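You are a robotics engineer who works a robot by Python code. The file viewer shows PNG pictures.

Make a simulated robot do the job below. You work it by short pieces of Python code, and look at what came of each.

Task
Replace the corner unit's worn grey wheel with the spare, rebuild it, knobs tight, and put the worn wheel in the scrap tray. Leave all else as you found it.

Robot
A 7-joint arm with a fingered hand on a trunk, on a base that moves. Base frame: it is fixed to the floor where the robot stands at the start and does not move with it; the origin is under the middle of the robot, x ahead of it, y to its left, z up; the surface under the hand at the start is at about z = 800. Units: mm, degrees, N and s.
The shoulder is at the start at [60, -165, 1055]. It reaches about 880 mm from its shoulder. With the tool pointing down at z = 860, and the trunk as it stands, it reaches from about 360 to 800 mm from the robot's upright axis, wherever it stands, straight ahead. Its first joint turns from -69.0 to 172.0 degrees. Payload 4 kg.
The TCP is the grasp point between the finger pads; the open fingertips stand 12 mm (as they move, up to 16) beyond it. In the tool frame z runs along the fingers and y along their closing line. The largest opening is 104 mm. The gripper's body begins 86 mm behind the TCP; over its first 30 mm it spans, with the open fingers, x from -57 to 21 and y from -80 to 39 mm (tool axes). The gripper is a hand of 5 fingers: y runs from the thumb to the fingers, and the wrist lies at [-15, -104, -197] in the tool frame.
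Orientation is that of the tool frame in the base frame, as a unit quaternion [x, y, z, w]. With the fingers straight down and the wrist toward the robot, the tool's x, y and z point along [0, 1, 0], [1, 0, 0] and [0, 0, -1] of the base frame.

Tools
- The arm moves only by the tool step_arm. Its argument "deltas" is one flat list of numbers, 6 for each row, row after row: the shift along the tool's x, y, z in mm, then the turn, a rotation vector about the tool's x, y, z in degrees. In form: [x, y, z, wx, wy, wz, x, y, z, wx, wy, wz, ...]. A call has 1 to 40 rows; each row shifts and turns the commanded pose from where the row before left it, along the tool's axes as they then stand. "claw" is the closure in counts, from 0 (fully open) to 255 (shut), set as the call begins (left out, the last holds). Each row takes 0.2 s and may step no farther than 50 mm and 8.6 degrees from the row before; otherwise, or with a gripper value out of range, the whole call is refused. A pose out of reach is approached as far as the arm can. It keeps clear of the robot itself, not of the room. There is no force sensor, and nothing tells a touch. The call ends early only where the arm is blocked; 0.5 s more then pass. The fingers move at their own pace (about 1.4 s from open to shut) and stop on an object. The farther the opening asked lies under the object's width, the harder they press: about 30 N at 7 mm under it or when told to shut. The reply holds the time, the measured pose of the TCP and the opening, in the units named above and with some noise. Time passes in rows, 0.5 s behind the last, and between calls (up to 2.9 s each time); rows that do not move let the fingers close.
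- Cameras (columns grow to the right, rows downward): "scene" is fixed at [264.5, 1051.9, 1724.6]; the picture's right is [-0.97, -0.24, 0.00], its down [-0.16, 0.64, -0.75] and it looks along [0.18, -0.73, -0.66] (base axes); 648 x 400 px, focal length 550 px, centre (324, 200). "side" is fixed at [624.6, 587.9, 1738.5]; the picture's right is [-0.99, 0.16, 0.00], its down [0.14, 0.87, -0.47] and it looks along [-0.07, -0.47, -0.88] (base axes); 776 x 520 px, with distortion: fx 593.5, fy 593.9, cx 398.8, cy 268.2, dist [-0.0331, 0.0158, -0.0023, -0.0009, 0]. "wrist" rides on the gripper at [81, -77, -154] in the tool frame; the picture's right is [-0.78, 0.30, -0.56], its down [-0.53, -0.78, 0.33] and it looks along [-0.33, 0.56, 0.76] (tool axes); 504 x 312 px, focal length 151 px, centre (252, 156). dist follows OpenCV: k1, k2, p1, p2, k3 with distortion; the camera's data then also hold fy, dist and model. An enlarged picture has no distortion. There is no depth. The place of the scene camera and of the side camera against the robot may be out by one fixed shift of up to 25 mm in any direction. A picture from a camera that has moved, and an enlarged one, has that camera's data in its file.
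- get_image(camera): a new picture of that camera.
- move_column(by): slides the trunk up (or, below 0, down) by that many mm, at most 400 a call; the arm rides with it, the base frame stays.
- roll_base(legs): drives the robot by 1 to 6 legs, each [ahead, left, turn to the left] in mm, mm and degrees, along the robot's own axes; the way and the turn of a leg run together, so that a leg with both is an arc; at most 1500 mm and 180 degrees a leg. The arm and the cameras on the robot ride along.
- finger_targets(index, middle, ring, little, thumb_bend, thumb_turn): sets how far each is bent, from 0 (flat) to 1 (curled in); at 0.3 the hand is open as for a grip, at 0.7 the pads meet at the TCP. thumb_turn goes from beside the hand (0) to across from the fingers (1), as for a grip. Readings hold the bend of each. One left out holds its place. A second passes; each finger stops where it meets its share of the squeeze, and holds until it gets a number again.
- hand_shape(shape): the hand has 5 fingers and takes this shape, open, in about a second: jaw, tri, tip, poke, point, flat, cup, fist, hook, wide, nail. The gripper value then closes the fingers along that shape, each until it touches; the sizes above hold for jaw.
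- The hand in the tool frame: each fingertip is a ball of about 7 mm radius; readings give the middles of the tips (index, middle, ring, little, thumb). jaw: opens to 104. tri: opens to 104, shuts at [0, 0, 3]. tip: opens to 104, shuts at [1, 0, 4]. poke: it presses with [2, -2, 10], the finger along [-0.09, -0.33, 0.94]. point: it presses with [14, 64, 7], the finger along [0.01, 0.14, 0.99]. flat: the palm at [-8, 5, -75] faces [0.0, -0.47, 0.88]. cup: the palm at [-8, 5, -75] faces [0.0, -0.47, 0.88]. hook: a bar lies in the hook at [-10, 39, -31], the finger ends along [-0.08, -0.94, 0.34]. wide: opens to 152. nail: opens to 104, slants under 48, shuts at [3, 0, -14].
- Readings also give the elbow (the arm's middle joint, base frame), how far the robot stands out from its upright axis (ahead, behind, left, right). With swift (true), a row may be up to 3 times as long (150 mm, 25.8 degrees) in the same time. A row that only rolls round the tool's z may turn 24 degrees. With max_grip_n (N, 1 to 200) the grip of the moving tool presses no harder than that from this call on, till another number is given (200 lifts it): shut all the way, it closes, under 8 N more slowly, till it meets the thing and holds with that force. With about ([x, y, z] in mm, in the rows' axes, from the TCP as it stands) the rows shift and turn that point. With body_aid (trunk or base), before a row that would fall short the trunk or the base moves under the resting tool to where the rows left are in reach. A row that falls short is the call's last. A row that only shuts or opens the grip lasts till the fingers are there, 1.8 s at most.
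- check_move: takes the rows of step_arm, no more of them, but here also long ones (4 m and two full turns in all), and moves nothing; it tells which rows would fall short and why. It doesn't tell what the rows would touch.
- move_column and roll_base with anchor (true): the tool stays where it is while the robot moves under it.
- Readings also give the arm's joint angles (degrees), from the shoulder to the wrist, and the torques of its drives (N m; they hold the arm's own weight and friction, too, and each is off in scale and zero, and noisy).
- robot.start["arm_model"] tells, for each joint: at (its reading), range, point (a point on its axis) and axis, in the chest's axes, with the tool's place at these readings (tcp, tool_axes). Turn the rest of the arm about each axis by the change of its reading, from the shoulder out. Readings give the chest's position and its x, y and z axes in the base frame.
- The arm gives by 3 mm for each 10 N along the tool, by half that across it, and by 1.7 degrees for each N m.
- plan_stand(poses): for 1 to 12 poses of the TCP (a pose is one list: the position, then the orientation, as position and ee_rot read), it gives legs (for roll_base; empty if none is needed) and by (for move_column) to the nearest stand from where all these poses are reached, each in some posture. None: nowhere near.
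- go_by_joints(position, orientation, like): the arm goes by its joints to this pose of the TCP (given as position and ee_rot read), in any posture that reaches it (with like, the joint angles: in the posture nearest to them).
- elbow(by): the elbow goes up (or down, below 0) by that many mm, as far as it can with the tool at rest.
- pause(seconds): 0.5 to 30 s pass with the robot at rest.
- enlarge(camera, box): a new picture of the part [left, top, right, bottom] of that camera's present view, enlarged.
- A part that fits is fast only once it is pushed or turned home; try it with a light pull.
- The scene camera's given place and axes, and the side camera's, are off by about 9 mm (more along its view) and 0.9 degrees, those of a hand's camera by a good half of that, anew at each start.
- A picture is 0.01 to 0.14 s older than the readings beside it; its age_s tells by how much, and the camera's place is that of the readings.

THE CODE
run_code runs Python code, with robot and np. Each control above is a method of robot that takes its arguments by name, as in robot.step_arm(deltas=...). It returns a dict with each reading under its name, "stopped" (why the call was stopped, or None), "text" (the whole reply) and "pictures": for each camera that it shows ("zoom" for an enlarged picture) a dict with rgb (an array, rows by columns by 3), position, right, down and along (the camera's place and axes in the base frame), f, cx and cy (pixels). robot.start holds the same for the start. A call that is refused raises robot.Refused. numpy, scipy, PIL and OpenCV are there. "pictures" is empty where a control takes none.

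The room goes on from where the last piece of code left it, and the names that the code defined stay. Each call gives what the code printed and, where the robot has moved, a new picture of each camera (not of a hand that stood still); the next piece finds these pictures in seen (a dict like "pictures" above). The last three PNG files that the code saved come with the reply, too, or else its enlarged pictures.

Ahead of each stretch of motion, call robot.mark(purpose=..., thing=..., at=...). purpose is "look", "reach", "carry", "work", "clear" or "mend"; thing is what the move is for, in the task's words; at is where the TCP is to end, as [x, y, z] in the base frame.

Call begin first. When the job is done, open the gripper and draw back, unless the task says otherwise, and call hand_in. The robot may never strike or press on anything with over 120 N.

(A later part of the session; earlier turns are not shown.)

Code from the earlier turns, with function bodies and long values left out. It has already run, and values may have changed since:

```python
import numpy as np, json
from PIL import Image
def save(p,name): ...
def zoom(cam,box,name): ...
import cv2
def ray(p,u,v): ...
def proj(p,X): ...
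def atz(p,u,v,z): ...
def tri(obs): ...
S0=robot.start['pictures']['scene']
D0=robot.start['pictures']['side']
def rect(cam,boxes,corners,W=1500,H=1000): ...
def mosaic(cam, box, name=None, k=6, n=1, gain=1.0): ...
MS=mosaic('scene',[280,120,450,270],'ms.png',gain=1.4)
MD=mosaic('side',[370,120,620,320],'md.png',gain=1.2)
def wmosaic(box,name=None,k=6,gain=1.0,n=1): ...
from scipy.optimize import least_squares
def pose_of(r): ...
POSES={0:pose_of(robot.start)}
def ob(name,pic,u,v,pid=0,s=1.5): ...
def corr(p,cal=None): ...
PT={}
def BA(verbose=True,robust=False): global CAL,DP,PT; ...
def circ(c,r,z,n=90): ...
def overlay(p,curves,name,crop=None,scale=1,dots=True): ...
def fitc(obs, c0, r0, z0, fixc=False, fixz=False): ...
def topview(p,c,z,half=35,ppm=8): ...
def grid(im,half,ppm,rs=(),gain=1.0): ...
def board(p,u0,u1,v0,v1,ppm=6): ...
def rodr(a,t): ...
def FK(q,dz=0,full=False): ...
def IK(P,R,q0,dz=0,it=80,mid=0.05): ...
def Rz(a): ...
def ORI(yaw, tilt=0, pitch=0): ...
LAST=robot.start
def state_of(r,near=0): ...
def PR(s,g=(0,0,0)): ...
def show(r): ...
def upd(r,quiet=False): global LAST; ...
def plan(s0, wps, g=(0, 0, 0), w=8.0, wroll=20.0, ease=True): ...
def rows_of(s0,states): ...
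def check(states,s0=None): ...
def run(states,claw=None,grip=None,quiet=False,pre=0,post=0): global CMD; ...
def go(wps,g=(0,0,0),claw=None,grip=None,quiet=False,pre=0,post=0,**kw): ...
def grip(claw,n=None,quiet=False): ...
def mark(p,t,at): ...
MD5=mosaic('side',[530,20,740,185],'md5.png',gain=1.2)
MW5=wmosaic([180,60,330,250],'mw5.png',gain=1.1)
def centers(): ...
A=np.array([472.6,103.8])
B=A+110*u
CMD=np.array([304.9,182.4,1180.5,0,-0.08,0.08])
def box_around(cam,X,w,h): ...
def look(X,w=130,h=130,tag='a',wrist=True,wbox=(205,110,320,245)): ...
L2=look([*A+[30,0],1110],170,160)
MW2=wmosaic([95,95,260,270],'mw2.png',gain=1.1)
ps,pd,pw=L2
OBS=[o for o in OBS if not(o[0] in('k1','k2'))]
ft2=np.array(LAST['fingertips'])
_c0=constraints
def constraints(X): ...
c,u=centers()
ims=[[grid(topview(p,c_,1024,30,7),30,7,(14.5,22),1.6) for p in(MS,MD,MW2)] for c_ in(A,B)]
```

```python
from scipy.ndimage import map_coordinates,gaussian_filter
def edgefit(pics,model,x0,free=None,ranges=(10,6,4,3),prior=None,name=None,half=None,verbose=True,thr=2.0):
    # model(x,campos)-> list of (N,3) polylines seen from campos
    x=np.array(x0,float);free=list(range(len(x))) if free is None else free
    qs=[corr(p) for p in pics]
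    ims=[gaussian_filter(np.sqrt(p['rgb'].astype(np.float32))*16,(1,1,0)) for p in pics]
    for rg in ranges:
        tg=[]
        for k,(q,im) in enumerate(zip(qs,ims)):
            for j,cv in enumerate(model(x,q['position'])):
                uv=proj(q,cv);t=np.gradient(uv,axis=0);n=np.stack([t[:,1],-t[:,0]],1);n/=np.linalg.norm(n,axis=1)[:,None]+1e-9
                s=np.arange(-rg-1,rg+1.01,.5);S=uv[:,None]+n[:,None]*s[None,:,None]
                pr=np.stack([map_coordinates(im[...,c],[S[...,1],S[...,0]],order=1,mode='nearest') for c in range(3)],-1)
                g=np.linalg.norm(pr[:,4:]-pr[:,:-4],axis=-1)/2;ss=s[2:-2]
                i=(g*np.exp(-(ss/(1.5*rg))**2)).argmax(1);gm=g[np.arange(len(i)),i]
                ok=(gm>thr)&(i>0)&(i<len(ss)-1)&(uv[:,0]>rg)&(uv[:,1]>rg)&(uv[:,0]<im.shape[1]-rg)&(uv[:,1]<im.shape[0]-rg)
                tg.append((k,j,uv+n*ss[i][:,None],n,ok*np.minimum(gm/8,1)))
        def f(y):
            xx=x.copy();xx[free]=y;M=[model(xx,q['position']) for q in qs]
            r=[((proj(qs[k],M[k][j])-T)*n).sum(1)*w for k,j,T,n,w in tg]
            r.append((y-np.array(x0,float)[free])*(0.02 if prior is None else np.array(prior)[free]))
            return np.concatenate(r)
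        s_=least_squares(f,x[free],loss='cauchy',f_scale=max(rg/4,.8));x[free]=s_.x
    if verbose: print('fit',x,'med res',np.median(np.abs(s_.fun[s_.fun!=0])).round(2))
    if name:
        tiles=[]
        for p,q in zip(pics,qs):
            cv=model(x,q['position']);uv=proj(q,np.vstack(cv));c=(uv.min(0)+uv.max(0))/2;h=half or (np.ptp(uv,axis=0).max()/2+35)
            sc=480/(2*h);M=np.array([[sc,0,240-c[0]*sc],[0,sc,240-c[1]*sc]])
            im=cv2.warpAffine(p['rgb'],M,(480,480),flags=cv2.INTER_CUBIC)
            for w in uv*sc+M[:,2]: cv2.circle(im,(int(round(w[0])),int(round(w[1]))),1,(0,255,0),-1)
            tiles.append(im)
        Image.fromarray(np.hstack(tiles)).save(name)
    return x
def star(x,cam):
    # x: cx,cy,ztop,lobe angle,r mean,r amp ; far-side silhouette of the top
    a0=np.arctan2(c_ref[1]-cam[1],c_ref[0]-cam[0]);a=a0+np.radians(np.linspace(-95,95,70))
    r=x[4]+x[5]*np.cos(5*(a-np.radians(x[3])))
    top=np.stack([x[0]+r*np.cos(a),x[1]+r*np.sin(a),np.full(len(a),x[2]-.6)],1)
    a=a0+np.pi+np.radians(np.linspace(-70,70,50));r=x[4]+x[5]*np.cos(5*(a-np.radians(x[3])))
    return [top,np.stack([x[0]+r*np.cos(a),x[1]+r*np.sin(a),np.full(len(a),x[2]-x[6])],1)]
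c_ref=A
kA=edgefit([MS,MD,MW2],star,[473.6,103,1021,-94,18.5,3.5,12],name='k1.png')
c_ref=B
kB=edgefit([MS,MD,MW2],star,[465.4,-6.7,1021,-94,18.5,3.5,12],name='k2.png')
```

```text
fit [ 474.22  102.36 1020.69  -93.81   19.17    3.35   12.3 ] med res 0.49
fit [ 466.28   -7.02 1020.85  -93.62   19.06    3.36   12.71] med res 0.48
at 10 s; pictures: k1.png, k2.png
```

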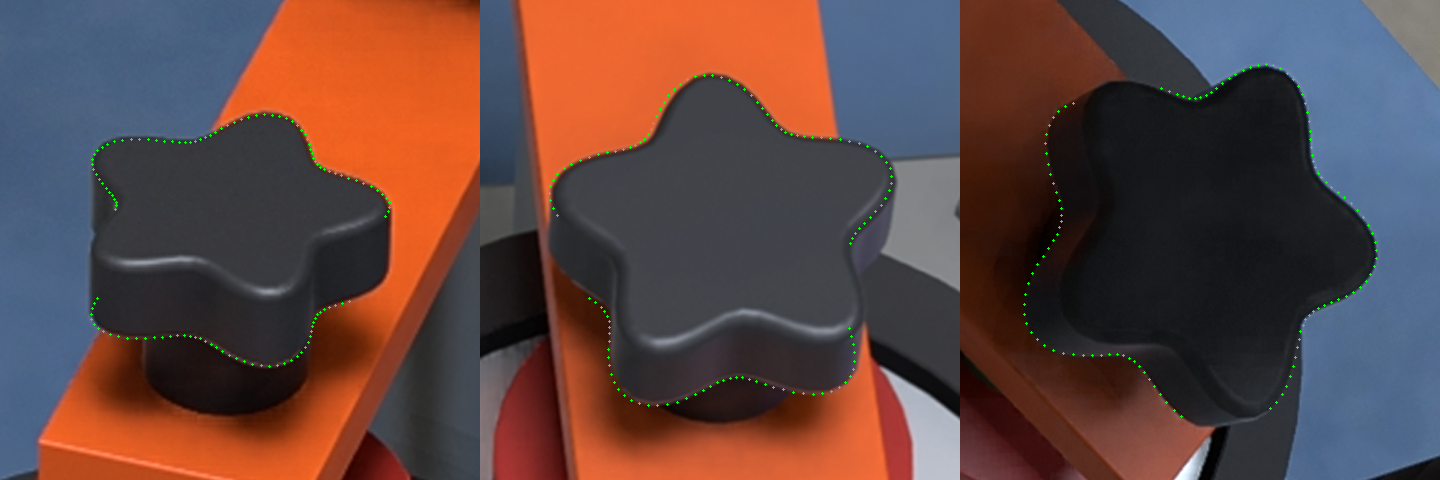

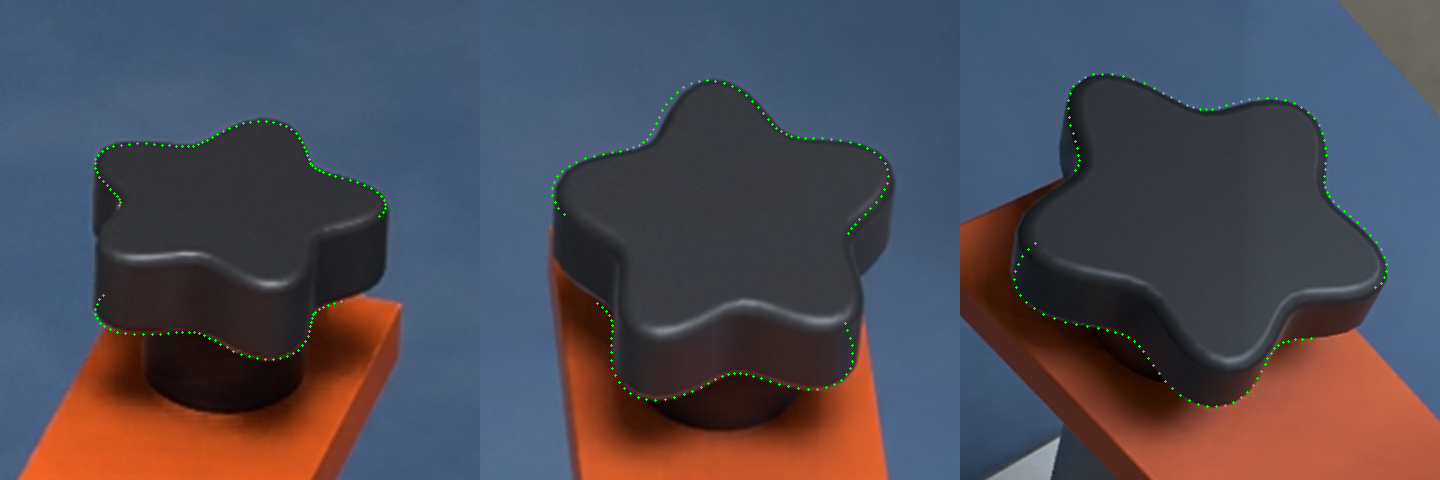

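```python
A=np.array([474.2,102.4]);B=np.array([466.2,-7.2])
def rebase(off):
    # declare that the tool really stands at CMD+off
    global CMD
    CMD=CMD+np.array(list(off)+[0]*(6-len(off)))
rebase([-1.3,1.3,-1.0,0.2,0.2,-0.1])
GK=np.array([-0.2,-2,3.7])
go([([*A,1030,-166,0,0],12,8),([*A,1014.3,-166,0,0],8)],g=GK,claw=100)
grip(255,30)
def tipsw(r):
    P,R=pose_of(r);return np.array(r['fingertips'])[[0,1,4]]@R.T+P
print(tipsw(LAST))
def look2(X,w=60,h=60,tag='a',wrist=True,wbox=(215,125,295,225),gain=1.4):
    ps=mosaic('scene',box_around('scene',X,w,h),None,gain=gain)
    pd=mosaic('side',box_around('side',X,int(w*1.3),int(h*1.3)),None,gain=gain*.87)
    out=[ps,pd]
    if wrist: out.append(wmosaic(list(wbox),None,gain=gain*.85))
    H=max(p['rgb'].shape[0] for p in out)
    Image.fromarray(np.hstack([cv2.resize(p['rgb'],(int(p['rgb'].shape[1]*H/p['rgb'].shape[0]),H),interpolation=cv2.INTER_CUBIC) for p in out])).save(tag+'.png')
    return out
L=look2([*A,1020])
```

```text
t 11.3 meas [ 472.3   102.1  1018.9  -166.44   -0.37    0.29] err [-0.01  0.38  0.9  -0.44 -0.37  0.29] gap 64.7 stopped None
   q [91.2, -2.4, -99.3, 60.1, -56.5, 106.5, 50.5] tau [21.23, 0.34, 7.35, -0.14, 0.68, 0.55, -0.07] chest z 1254.3
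   tips [[9.1, 38.3, 4.0], [-9.8, 38.9, 4.3], [-24.8, -7.4, -55.1], [-36.4, -7.8, -61.2], [-0.2, -39.3, 2.8]] bend [0.46, 0.46, 0.95, 0.96, 0.45, 0.99]
t 13.4 meas [ 473.9   102.   1019.2  -166.44   -0.37    0.29] err [ 1.59  0.28  1.2  -0.44 -0.37  0.29] gap 27.1 stopped None
   q [91.2, -2.4, -99.3, 60.0, -56.5, 106.5, 50.5] tau [20.98, 0.35, 7.63, -0.42, 1.08, 0.9, -0.09] chest z 1254.9
   tips [[9.9, 19.0, 4.6], [-9.6, 19.9, 2.5], [-23.9, -7.1, -61.4], [-36.1, -8.3, -67.2], [-0.2, -24.1, 3.2]] bend [0.61, 0.6, 0.99, 1.0, 0.57, 1.0]
[[ 457.77   87.96 1014.44]
 [ 452.31  106.69 1016.66]
 [ 497.29  107.87 1016.12]]
at 13 s; pictures: scene, wrist, side, a.png
```

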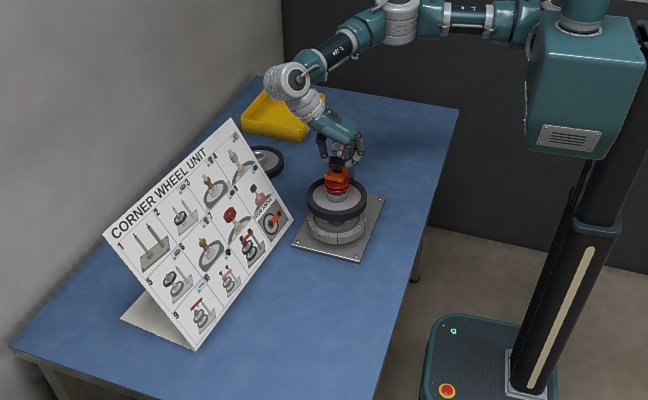

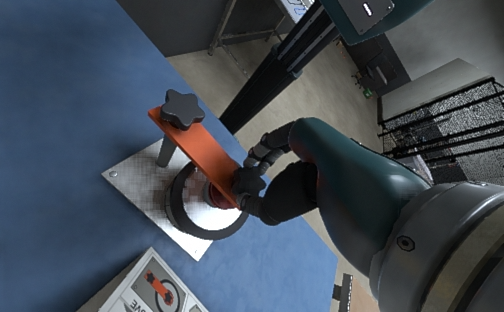

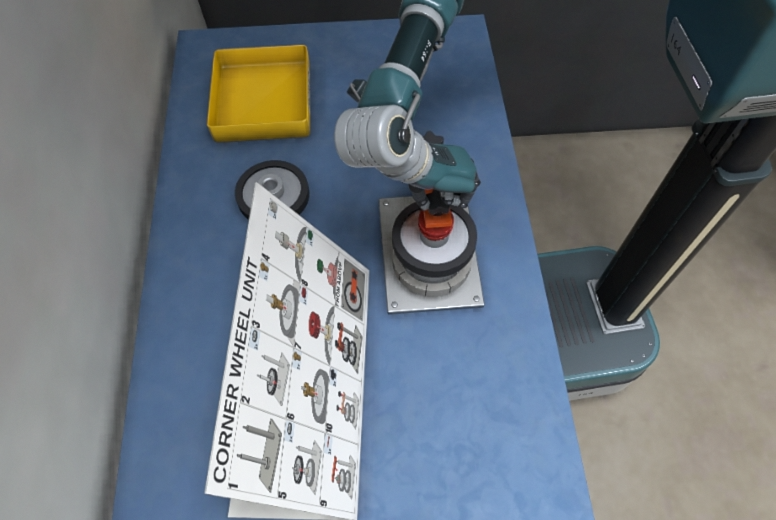

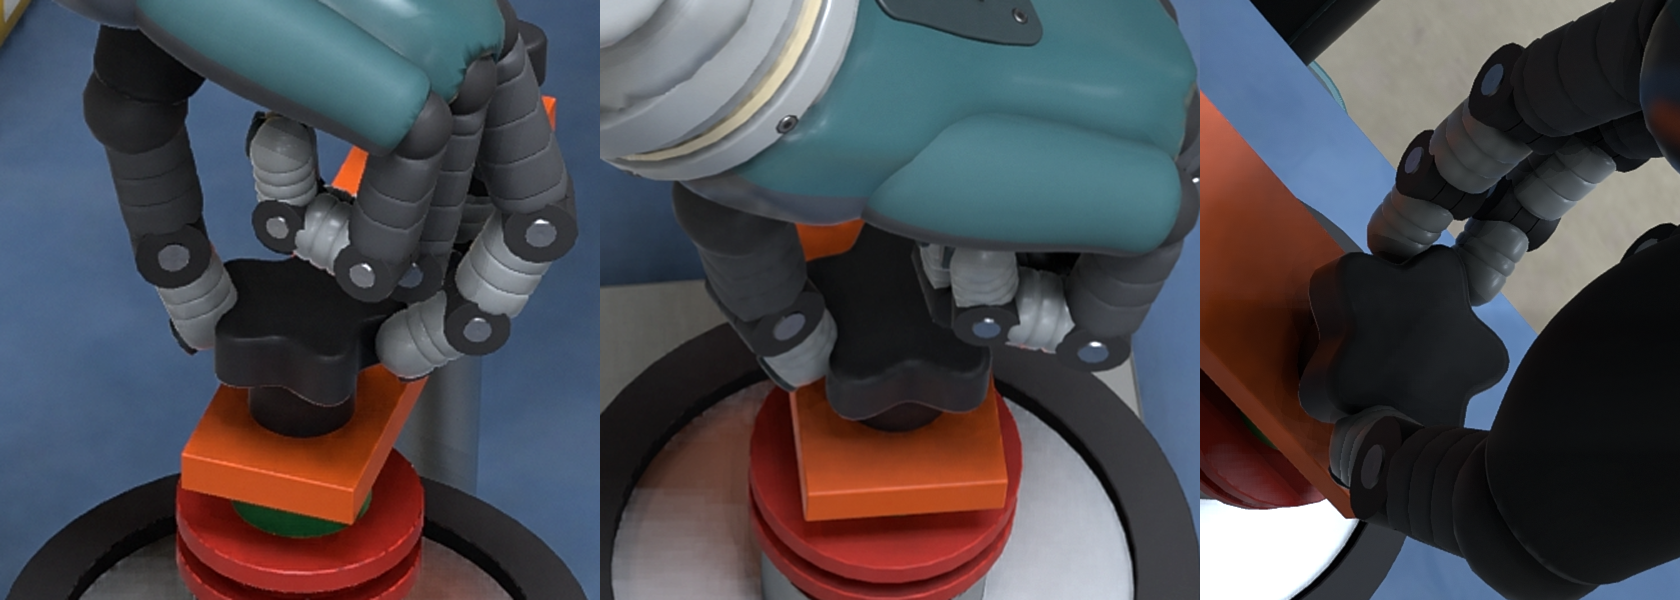

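```python
mark('work','knob on the wheel shaft',[*A,1019])
st=plan(CMD,[([*A,1015.3,50,0,0],8)],GK,wroll=12)
print(len(st),rows_of(CMD,st)[5])
run(st)
L=look2([*A,1020]);c_ref=A
k=edgefit(L,star,[*A,1022,50,19.15,3.35,12.5],free=[0,1,2,3],name='k1.png')
```

```text
21 [  0.39  -0.08  -0.05   0.     0.   -11.43]
t 18.0 meas [ 475.3   104.2  1020.2    50.12    0.16   -0.43] err [-0.03  0.14  1.2   0.12  0.16 -0.43] gap 22.7 stopped None
   q [102.9, 24.2, -111.4, 112.8, -116.0, 43.3, -127.0] tau [19.63, 1.07, 10.22, -0.99, -0.25, -0.64, 0.05] chest z 1257.3
   tips [[10.1, 16.8, 3.8], [-10.2, 21.0, 3.5], [-25.4, -3.7, -65.7], [-37.1, -6.4, -72.1], [1.1, -21.3, 1.9]] bend [0.62, 0.59, 1.0, 1.0, 0.58, 1.0]
fit [ 473.4   102.56 1021.22   48.7    19.15    3.35   12.5 ] med res 0.8
at 18 s; pictures: scene, wrist, side, a.png, k1.png
```

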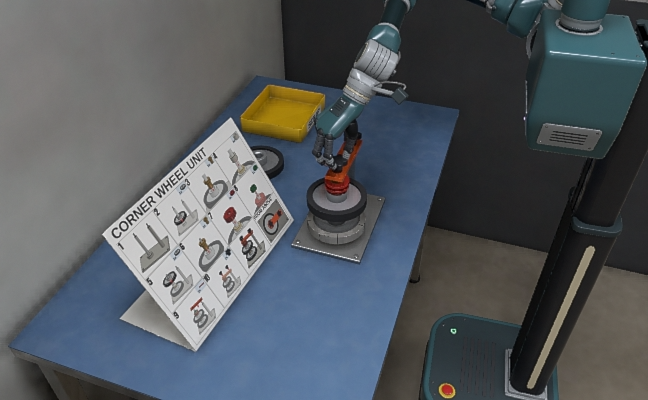

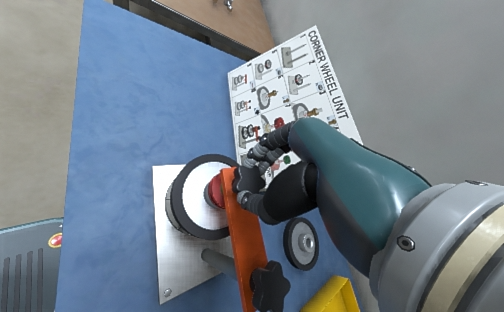

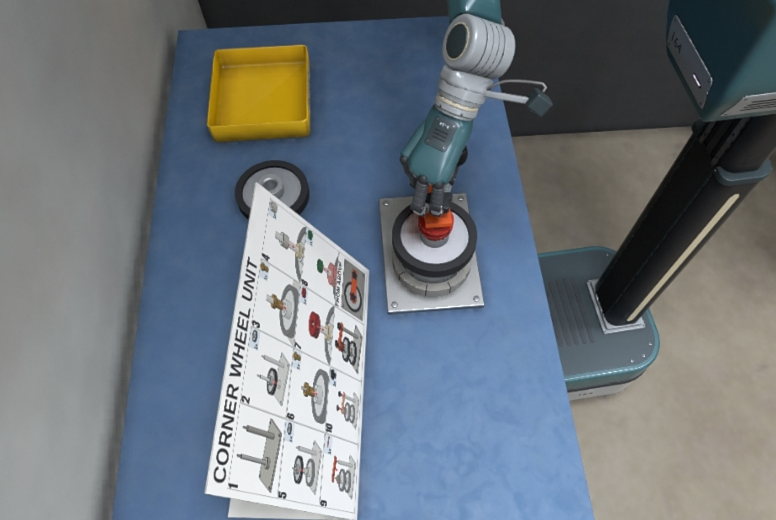

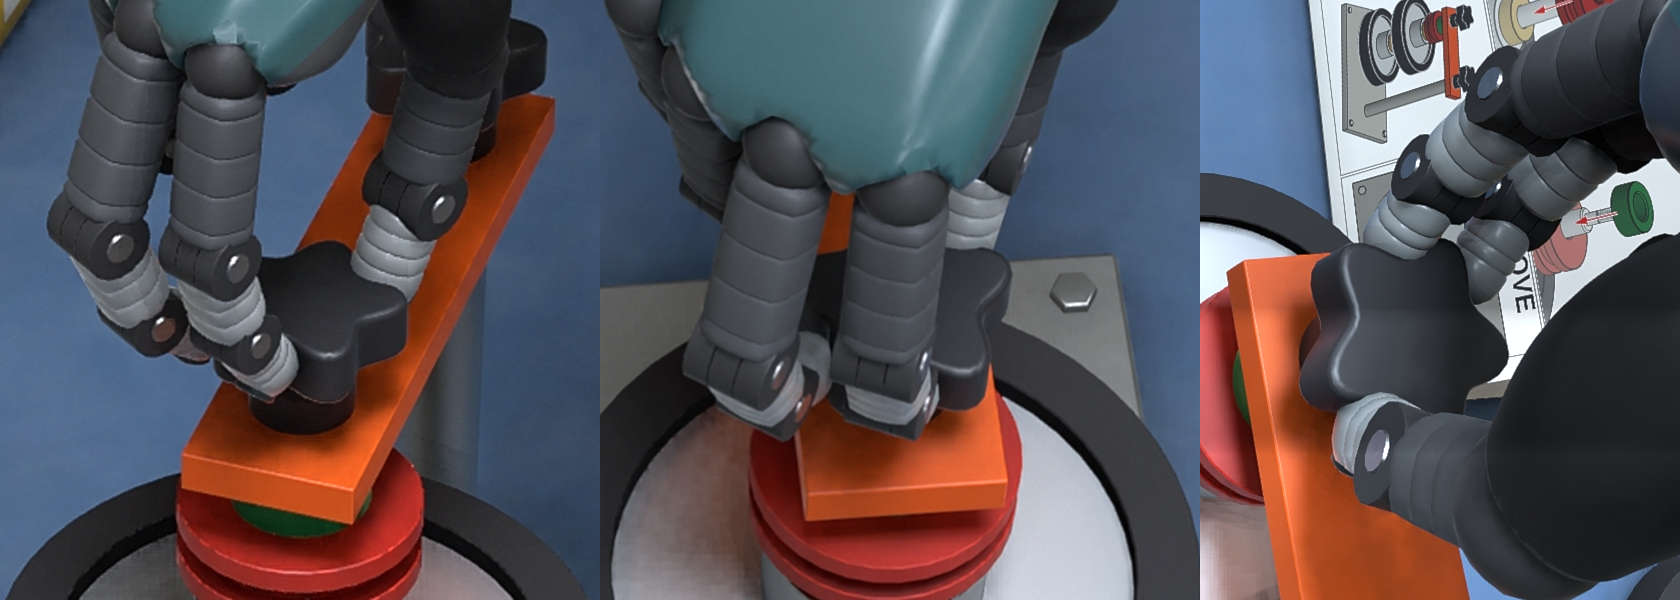

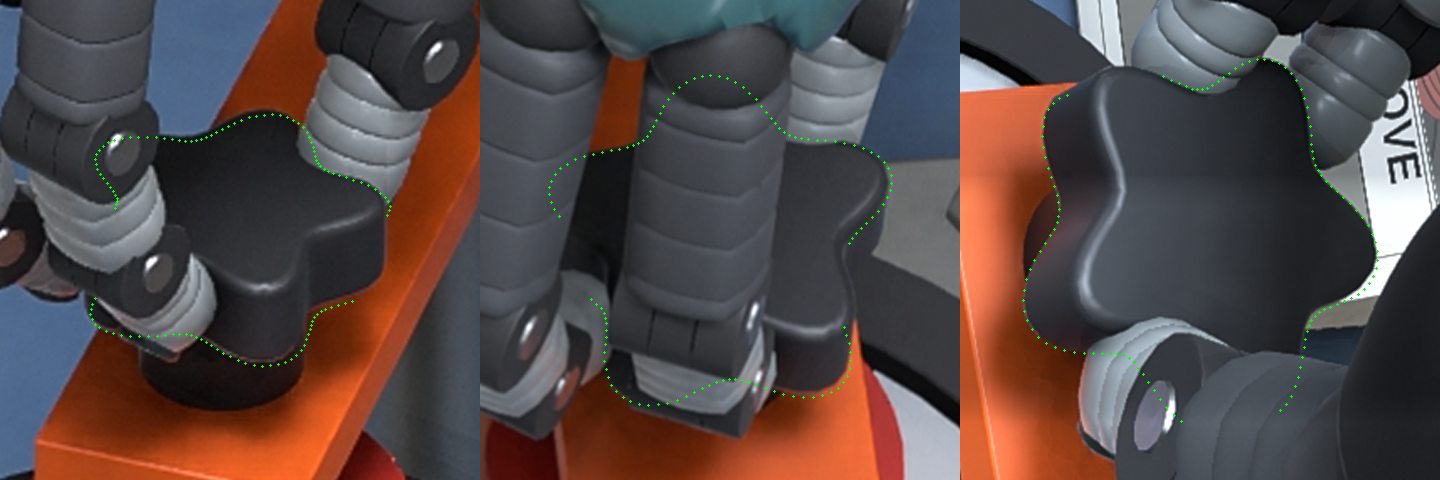

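```python
c_ref=A
k0=edgefit([MS],star,[*A,1021,-94,19.15,3.35,12.5],free=[0,2,3])
k1=edgefit(L[:1],star,[k0[0],A[1],1022.3,50,19.15,3.35,12.5],free=[2,3],ranges=(4,3,2),name='k1.png')
for y in(-238,-310):
    s=plan(CMD,[([*A,1015.3,y,0,0],8),([*A,1015.3,50,0,0],8)],GK,wroll=20);check(s)
q=np.array(LAST['joint angles'])
for y in range(50,-320,-30):
    q,e=IK(np.array([*A,1019]),ORI(y),q,200,40);print(y,q.round(),round(e,1))
```

```text
fit [ 474.28  102.4  1020.93  -93.96   19.15    3.35   12.5 ] med res 0.48
fit [ 474.28  102.4  1021.47   49.76   19.15    3.35   12.5 ] med res 0.47
check: every row is in reach
fingertips at the last pose, as now bent (base frame): [[479.0, 123.0, 1017.0], [497.0, 113.0, 1017.0], [492.0, 84.0, 1087.0], [500.0, 75.0, 1092.0], [462.0, 88.0, 1019.0]]
check: every row is in reach
fingertips at the last pose, as now bent (base frame): [[479.0, 123.0, 1017.0], [497.0, 113.0, 1017.0], [492.0, 84.0, 1087.0], [500.0, 75.0, 1092.0], [462.0, 88.0, 1019.0]]
50 [  98.   26. -106.  112. -116.   47. -131.] 0.0
20 [  97.   19. -104.  115. -127.   70.  -94.] 0.0
-10 [ 105.    8. -111.  110. -117.   83.  -63.] 0.0
-40 [ 109.   -3. -114.   99.  -99.   91.  -40.] 0.0
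-70 [ 108.   -9. -117.   85.  -82.   98.  -23.] 0.0
-100 [ 106.  -13. -118.   71.  -67.  104.   -6.] 0.0
-130 [ 102.  -12. -118.   60.  -55.  107.   15.] 0.0
-160 [  98.   -7. -113.   57.  -47.  104.   39.] 0.0
-190 [  94.    2. -105.   63.  -45.   93.   66.] 0.0
-220 [ 91.  13. -98.  75. -50.  77.  95.] 0.0
-250 [  92.   22. -100.   89.  -58.   56.  126.] 0.0
-280 [ 119.   14. -134.  103.  -38.   17.  146.] 0.0
-310 [ 130.    4. -143.  112.   50.  -12.   93.] 0.0
at 18 s; pictures: scene, wrist, side, k1.png
```

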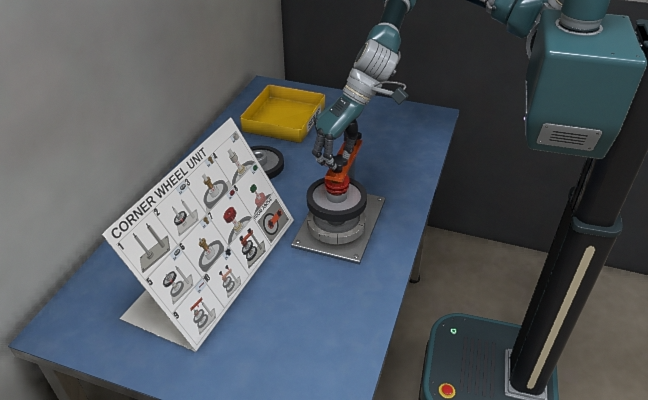

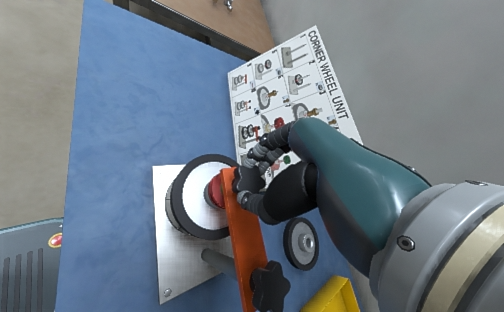

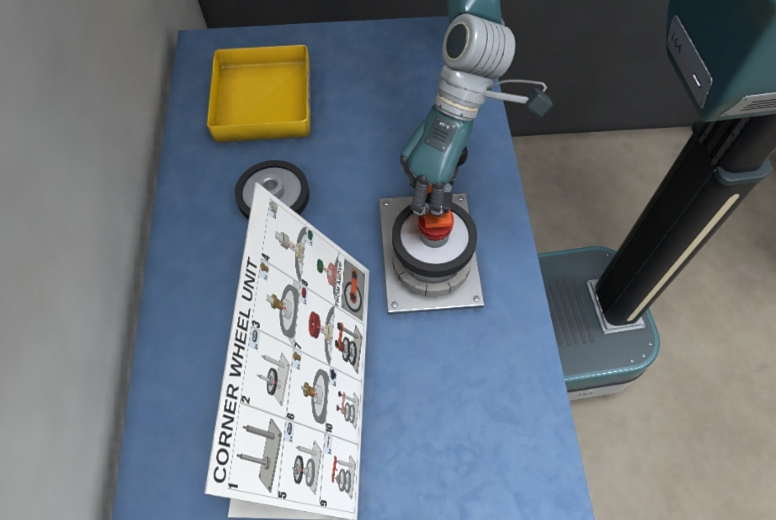

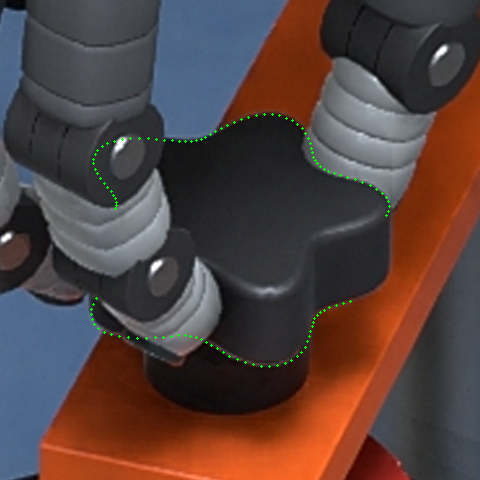

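```python
def knobfit(C,z,ang,tag='a',name='k1.png'):
    global c_ref,L
    c_ref=C;L=look2([*C,z],tag=tag)
    return edgefit(L[:1],star,[*C,z,ang,19.15,3.35,12.5],free=[0,2,3],ranges=(8,5,3,2),name=name)
def stroke(C,z0,z1,y0,y1,n=15,wroll=20,quiet=True):
    go([([*C,z0,y0,0,0],8)],GK,claw=110,pre=1,wroll=23,quiet=True)
    go([([*C,z1,y1,0,0],8)],GK,claw=255,grip=n,pre=1,wroll=wroll,quiet=quiet)
turned=216
stroke(A,1014.5,1017.5,-238,50,quiet=False);turned+=288
k=knobfit(A,1022.7,50)
```

```text
t 27.9 meas [ 474.5   104.6  1021.4    50.01    0.08   -0.22] err [-0.83  0.54  0.2   0.01  0.08 -0.22] gap 29.1 stopped None
   q [102.2, 24.2, -110.3, 112.4, -115.4, 44.2, -127.8] tau [20.01, 2.41, 9.09, -3.1, -0.87, 0.06, -0.28] chest z 1257.9
   tips [[9.0, 17.3, 2.8], [-8.0, 23.1, 3.9], [-24.6, -3.7, -65.6], [-36.5, -6.3, -70.5], [-1.6, -21.9, 3.5]] bend [0.63, 0.57, 1.0, 1.0, 0.58, 1.0]
fit [ 474.09  102.4  1022.49   46.73   19.15    3.35   12.5 ] med res 0.43
at 28 s; pictures: scene, wrist, side, a.png, k1.png
```

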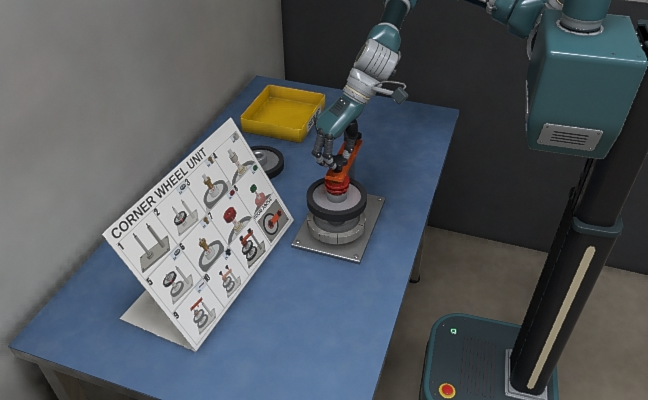

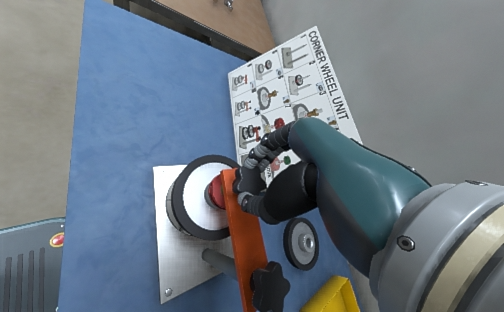

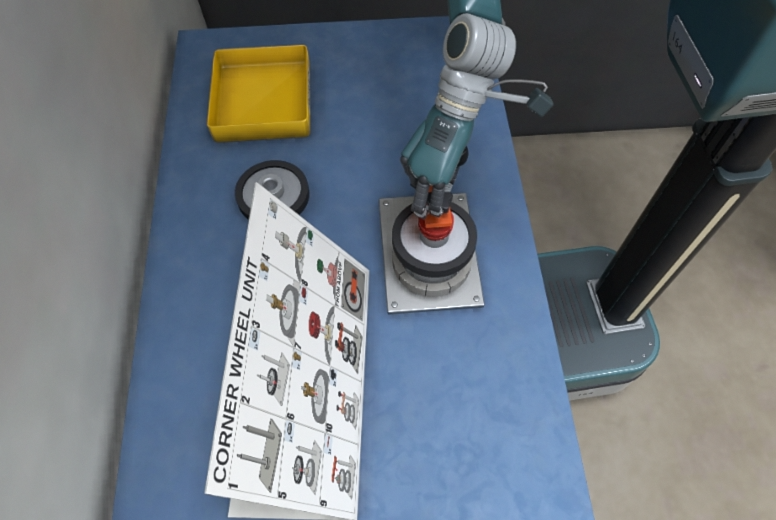

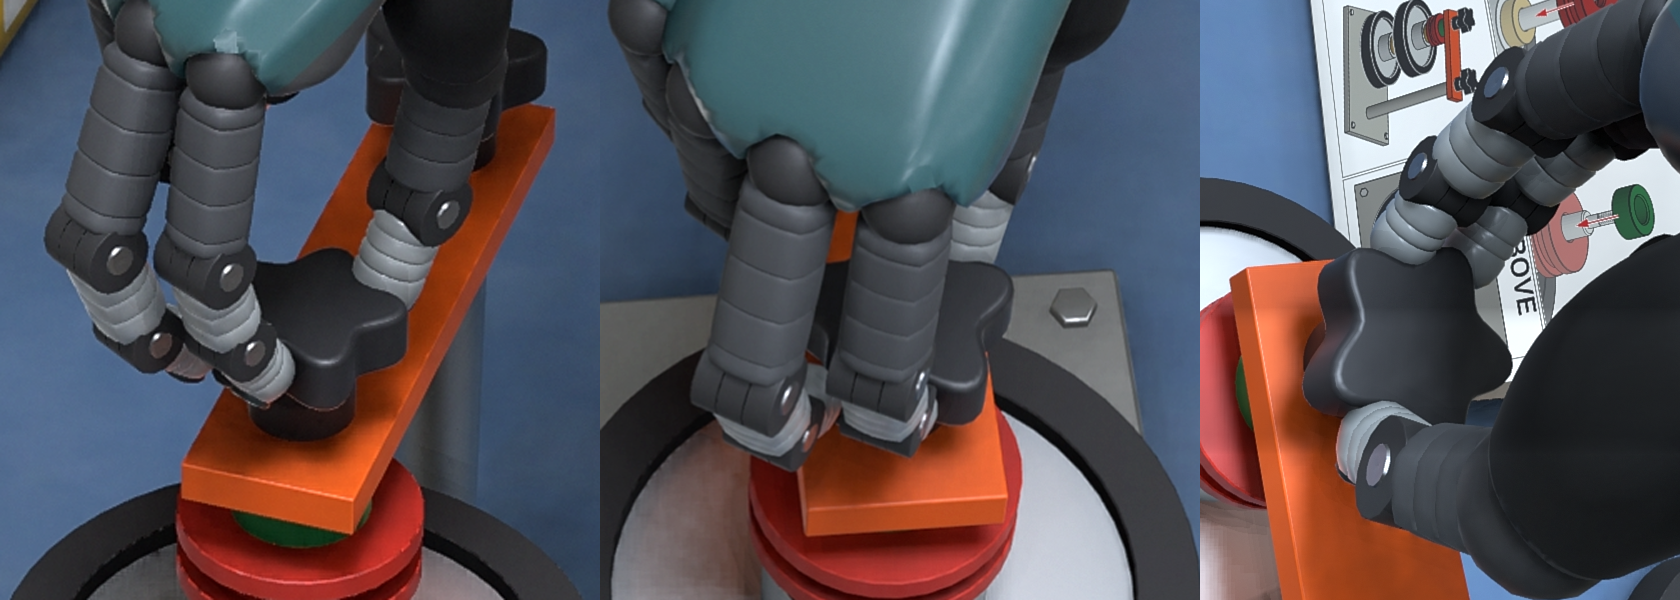

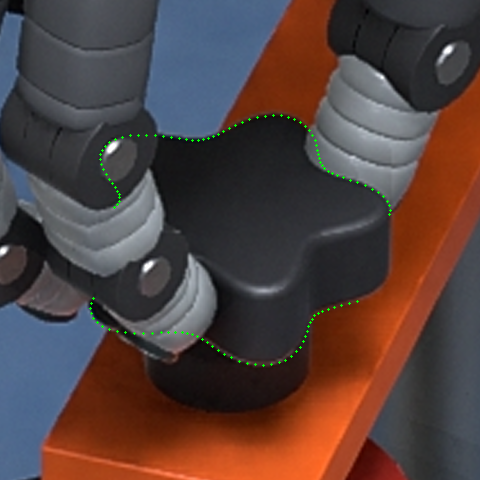

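```python
def unscrew(C,k,nmax):
    global turned
    for i in range(nmax):
        z0=k[2]-7.5;a0=k[3]
        stroke(C,z0,z0+3.3,a0-288,50);k2=knobfit(C,k[2]+1,47)
        turned+=k2[3]-a0+288;print('turned',round(turned),'rise',(k2[2]-k[2]).round(2),'gap',LAST['finger_gap'],'z err',(LAST['position'][2]-CMD[2]).round(1))
        d=k2[2]-k[2];k=k2
        if not 0.55<d<1.5 or abs(k[3]-47)>8: break
    return k
k=unscrew(A,k,3)
```

```text
fit [ 474.25  102.4  1023.56   41.7    19.15    3.35   12.5 ] med res 0.44
turned 787 rise 1.07 gap 27.5 z err 0.4
fit [ 474.14  102.4  1024.47   48.1    19.15    3.35   12.5 ] med res 0.47
turned 1081 rise 0.92 gap 28.8 z err 0.3
fit [ 474.33  102.4  1025.47   45.06   19.15    3.35   12.5 ] med res 0.47
turned 1366 rise 1.0 gap 28.7 z err -0.4
at 57 s; pictures: scene, wrist, side, a.png, k1.png
```

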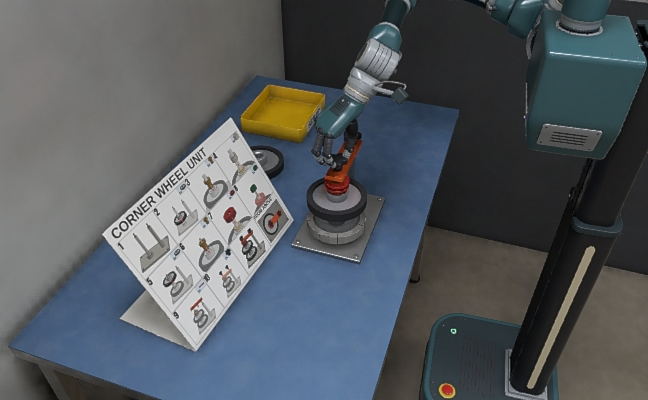

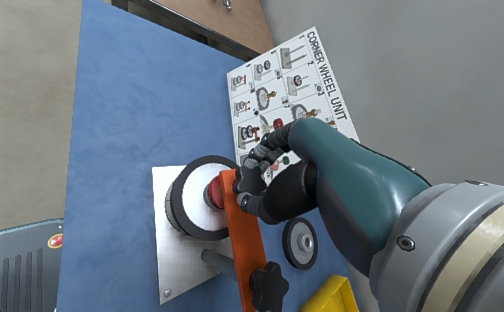

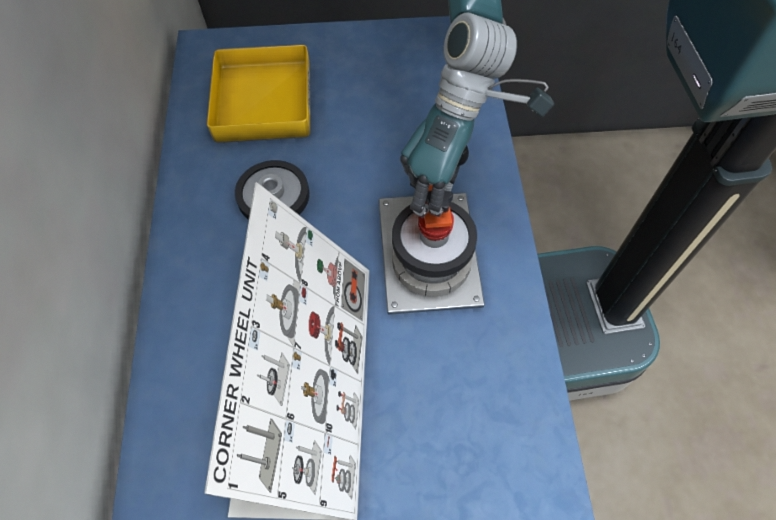

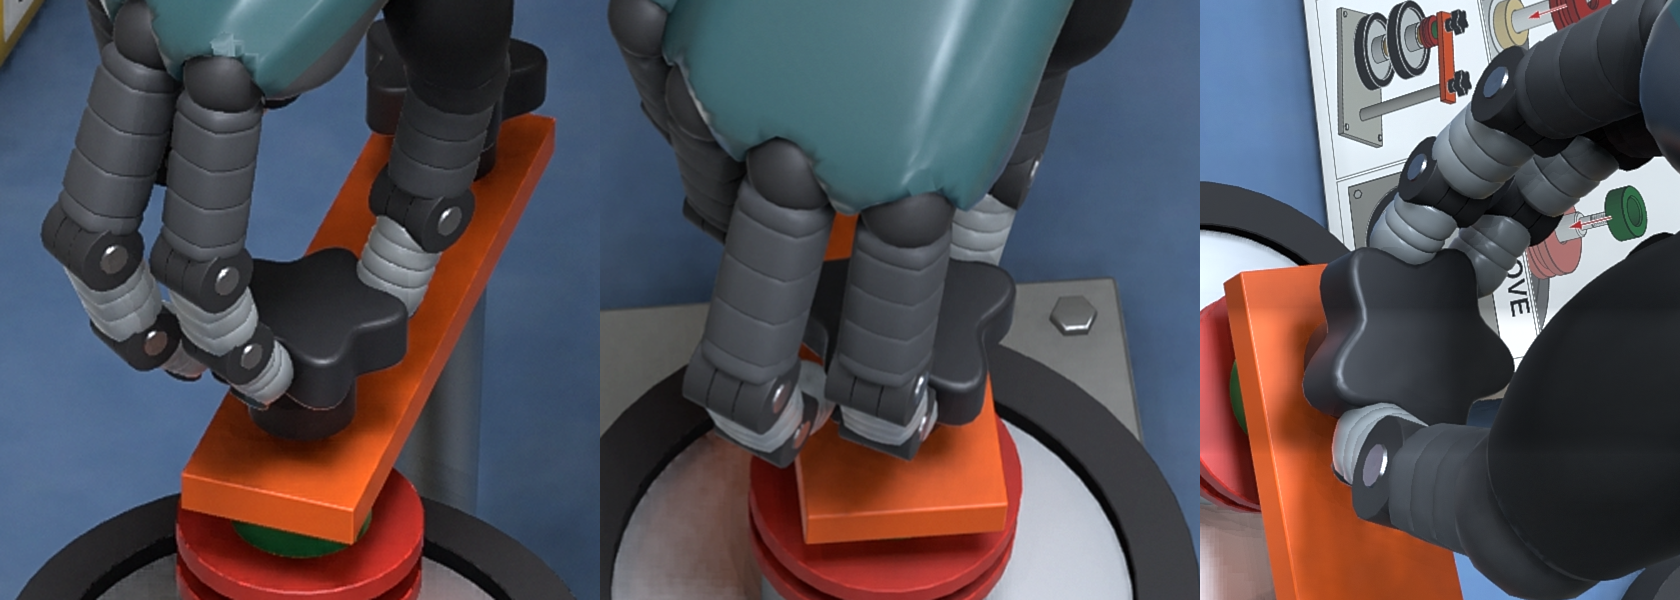

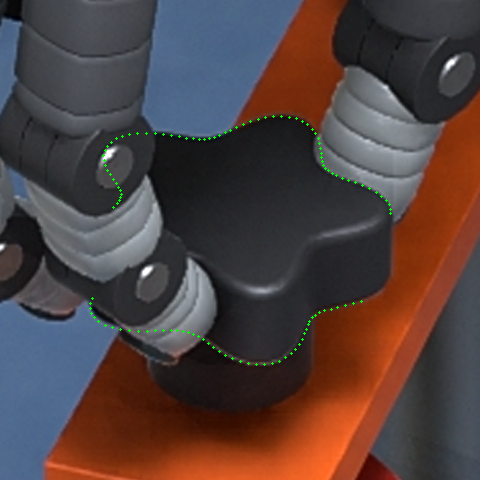

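```python
import datetime;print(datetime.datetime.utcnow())
k=unscrew(A,k,4);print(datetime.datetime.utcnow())
```

```text
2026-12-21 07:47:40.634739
fit [ 473.9   102.4  1029.24   51.42   19.15    3.35   12.5 ] med res 0.46
turned 1661 rise 3.76 gap 27.6 z err 1.2
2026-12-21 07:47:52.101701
at 67 s; pictures: scene, wrist, side, a.png, k1.png
```

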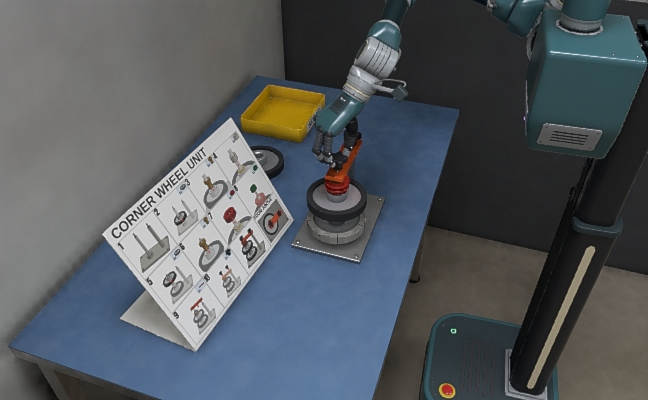

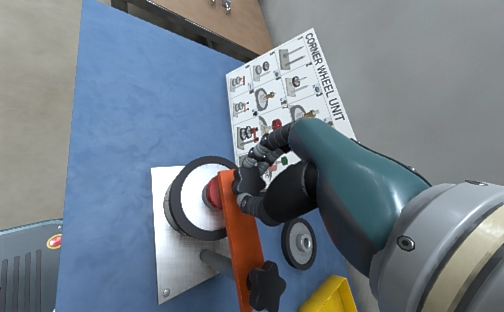

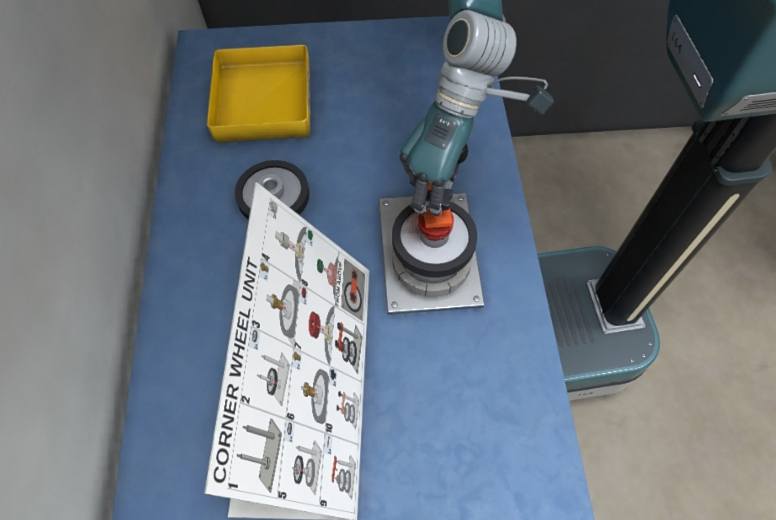

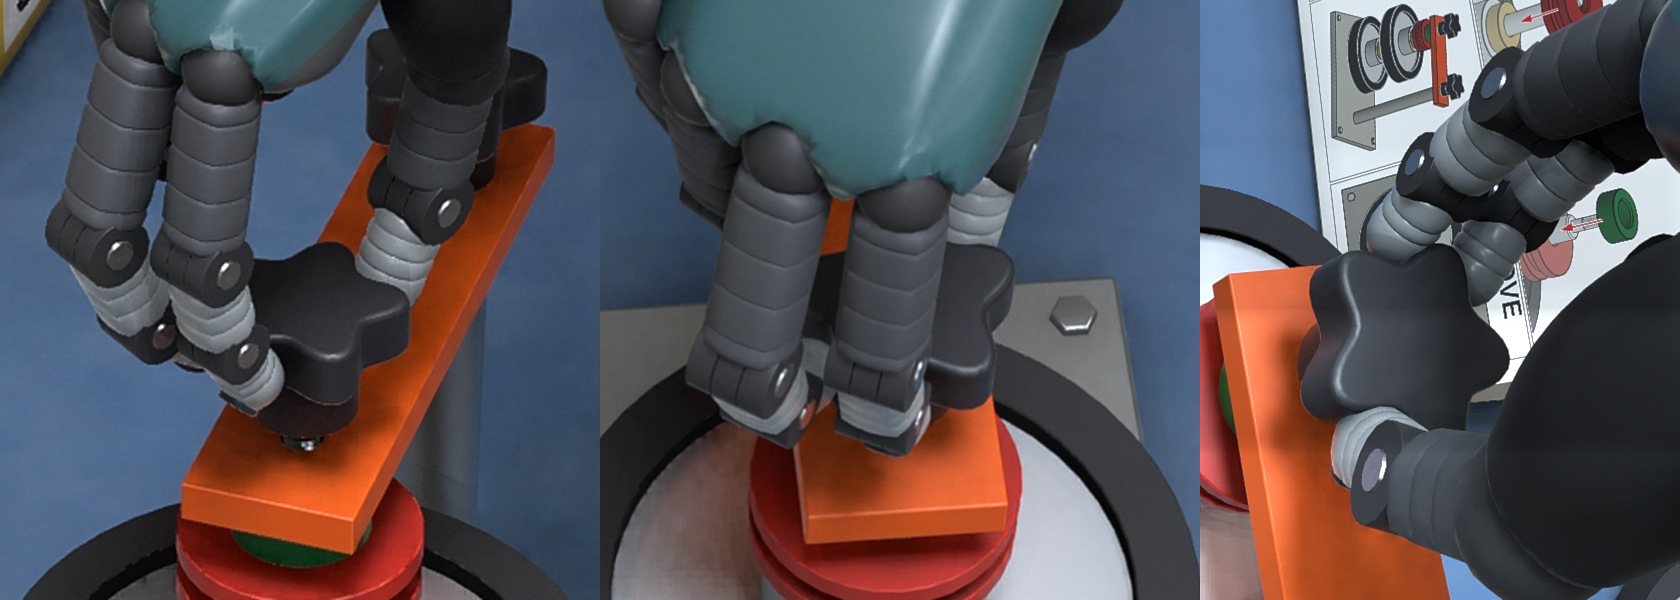

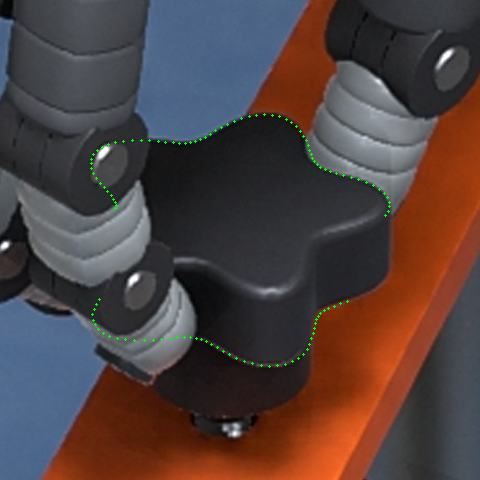

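```python
ZT=802.7
K1=np.array([392.,385]);K2=K1+110*u
zc=CMD[2]-3.7; dzk=zc-(k[2]-30.1);print('grasp centre above knob bottom',dzk)
wp=[([*A,zc+20,50,0,0],6,4),([*A,zc+50,50,0,0],15,25),([*K1,1020,50,0,0],45,90),([*K1,ZT+dzk+18,50,0,0],35,8),([*K1,ZT+dzk-0.7,50,0,0],5)]
st=plan(CMD,wp,GK);print(len(st));check(st)
mark('carry','first knob',st[-1]);run(st)
L=look2([*K1,825]);c_ref=K1
kk=edgefit(L,star,[*K1,ZT+30,51,19.15,3.35,12.5],free=[0,1,2,3],name='k1.png')
```

```text
grasp centre above knob bottom 22.13892049369099
21
check: every row is in reach
fingertips at the last pose, as now bent (base frame): [[400.0, 409.0, 826.0], [415.0, 398.0, 826.0], [412.0, 369.0, 896.0], [420.0, 360.0, 901.0], [380.0, 370.0, 828.0]]
t 72.0 meas [396.   388.4  830.1   49.76  -0.07  -0.15] err [ 2.87  1.74  2.26 -0.24 -0.07 -0.15] gap 27.4 stopped None
   q [56.1, -22.3, -96.7, 62.6, -148.9, 54.9, -130.2] tau [14.95, -7.79, 7.21, 3.75, -0.36, -0.42, -0.04] chest z 1254.7
   tips [[9.6, 18.1, 4.0], [-9.6, 20.1, 4.7], [-24.9, -4.4, -66.4], [-37.1, -5.4, -69.9], [-0.3, -24.0, 2.8]] bend [0.6, 0.6, 1.0, 1.0, 0.56, 1.0]
fit [392.1  386.37 832.43  50.49  19.15   3.35  12.5 ] med res 0.64
at 72 s; pictures: scene, wrist, side, a.png, k1.png
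```

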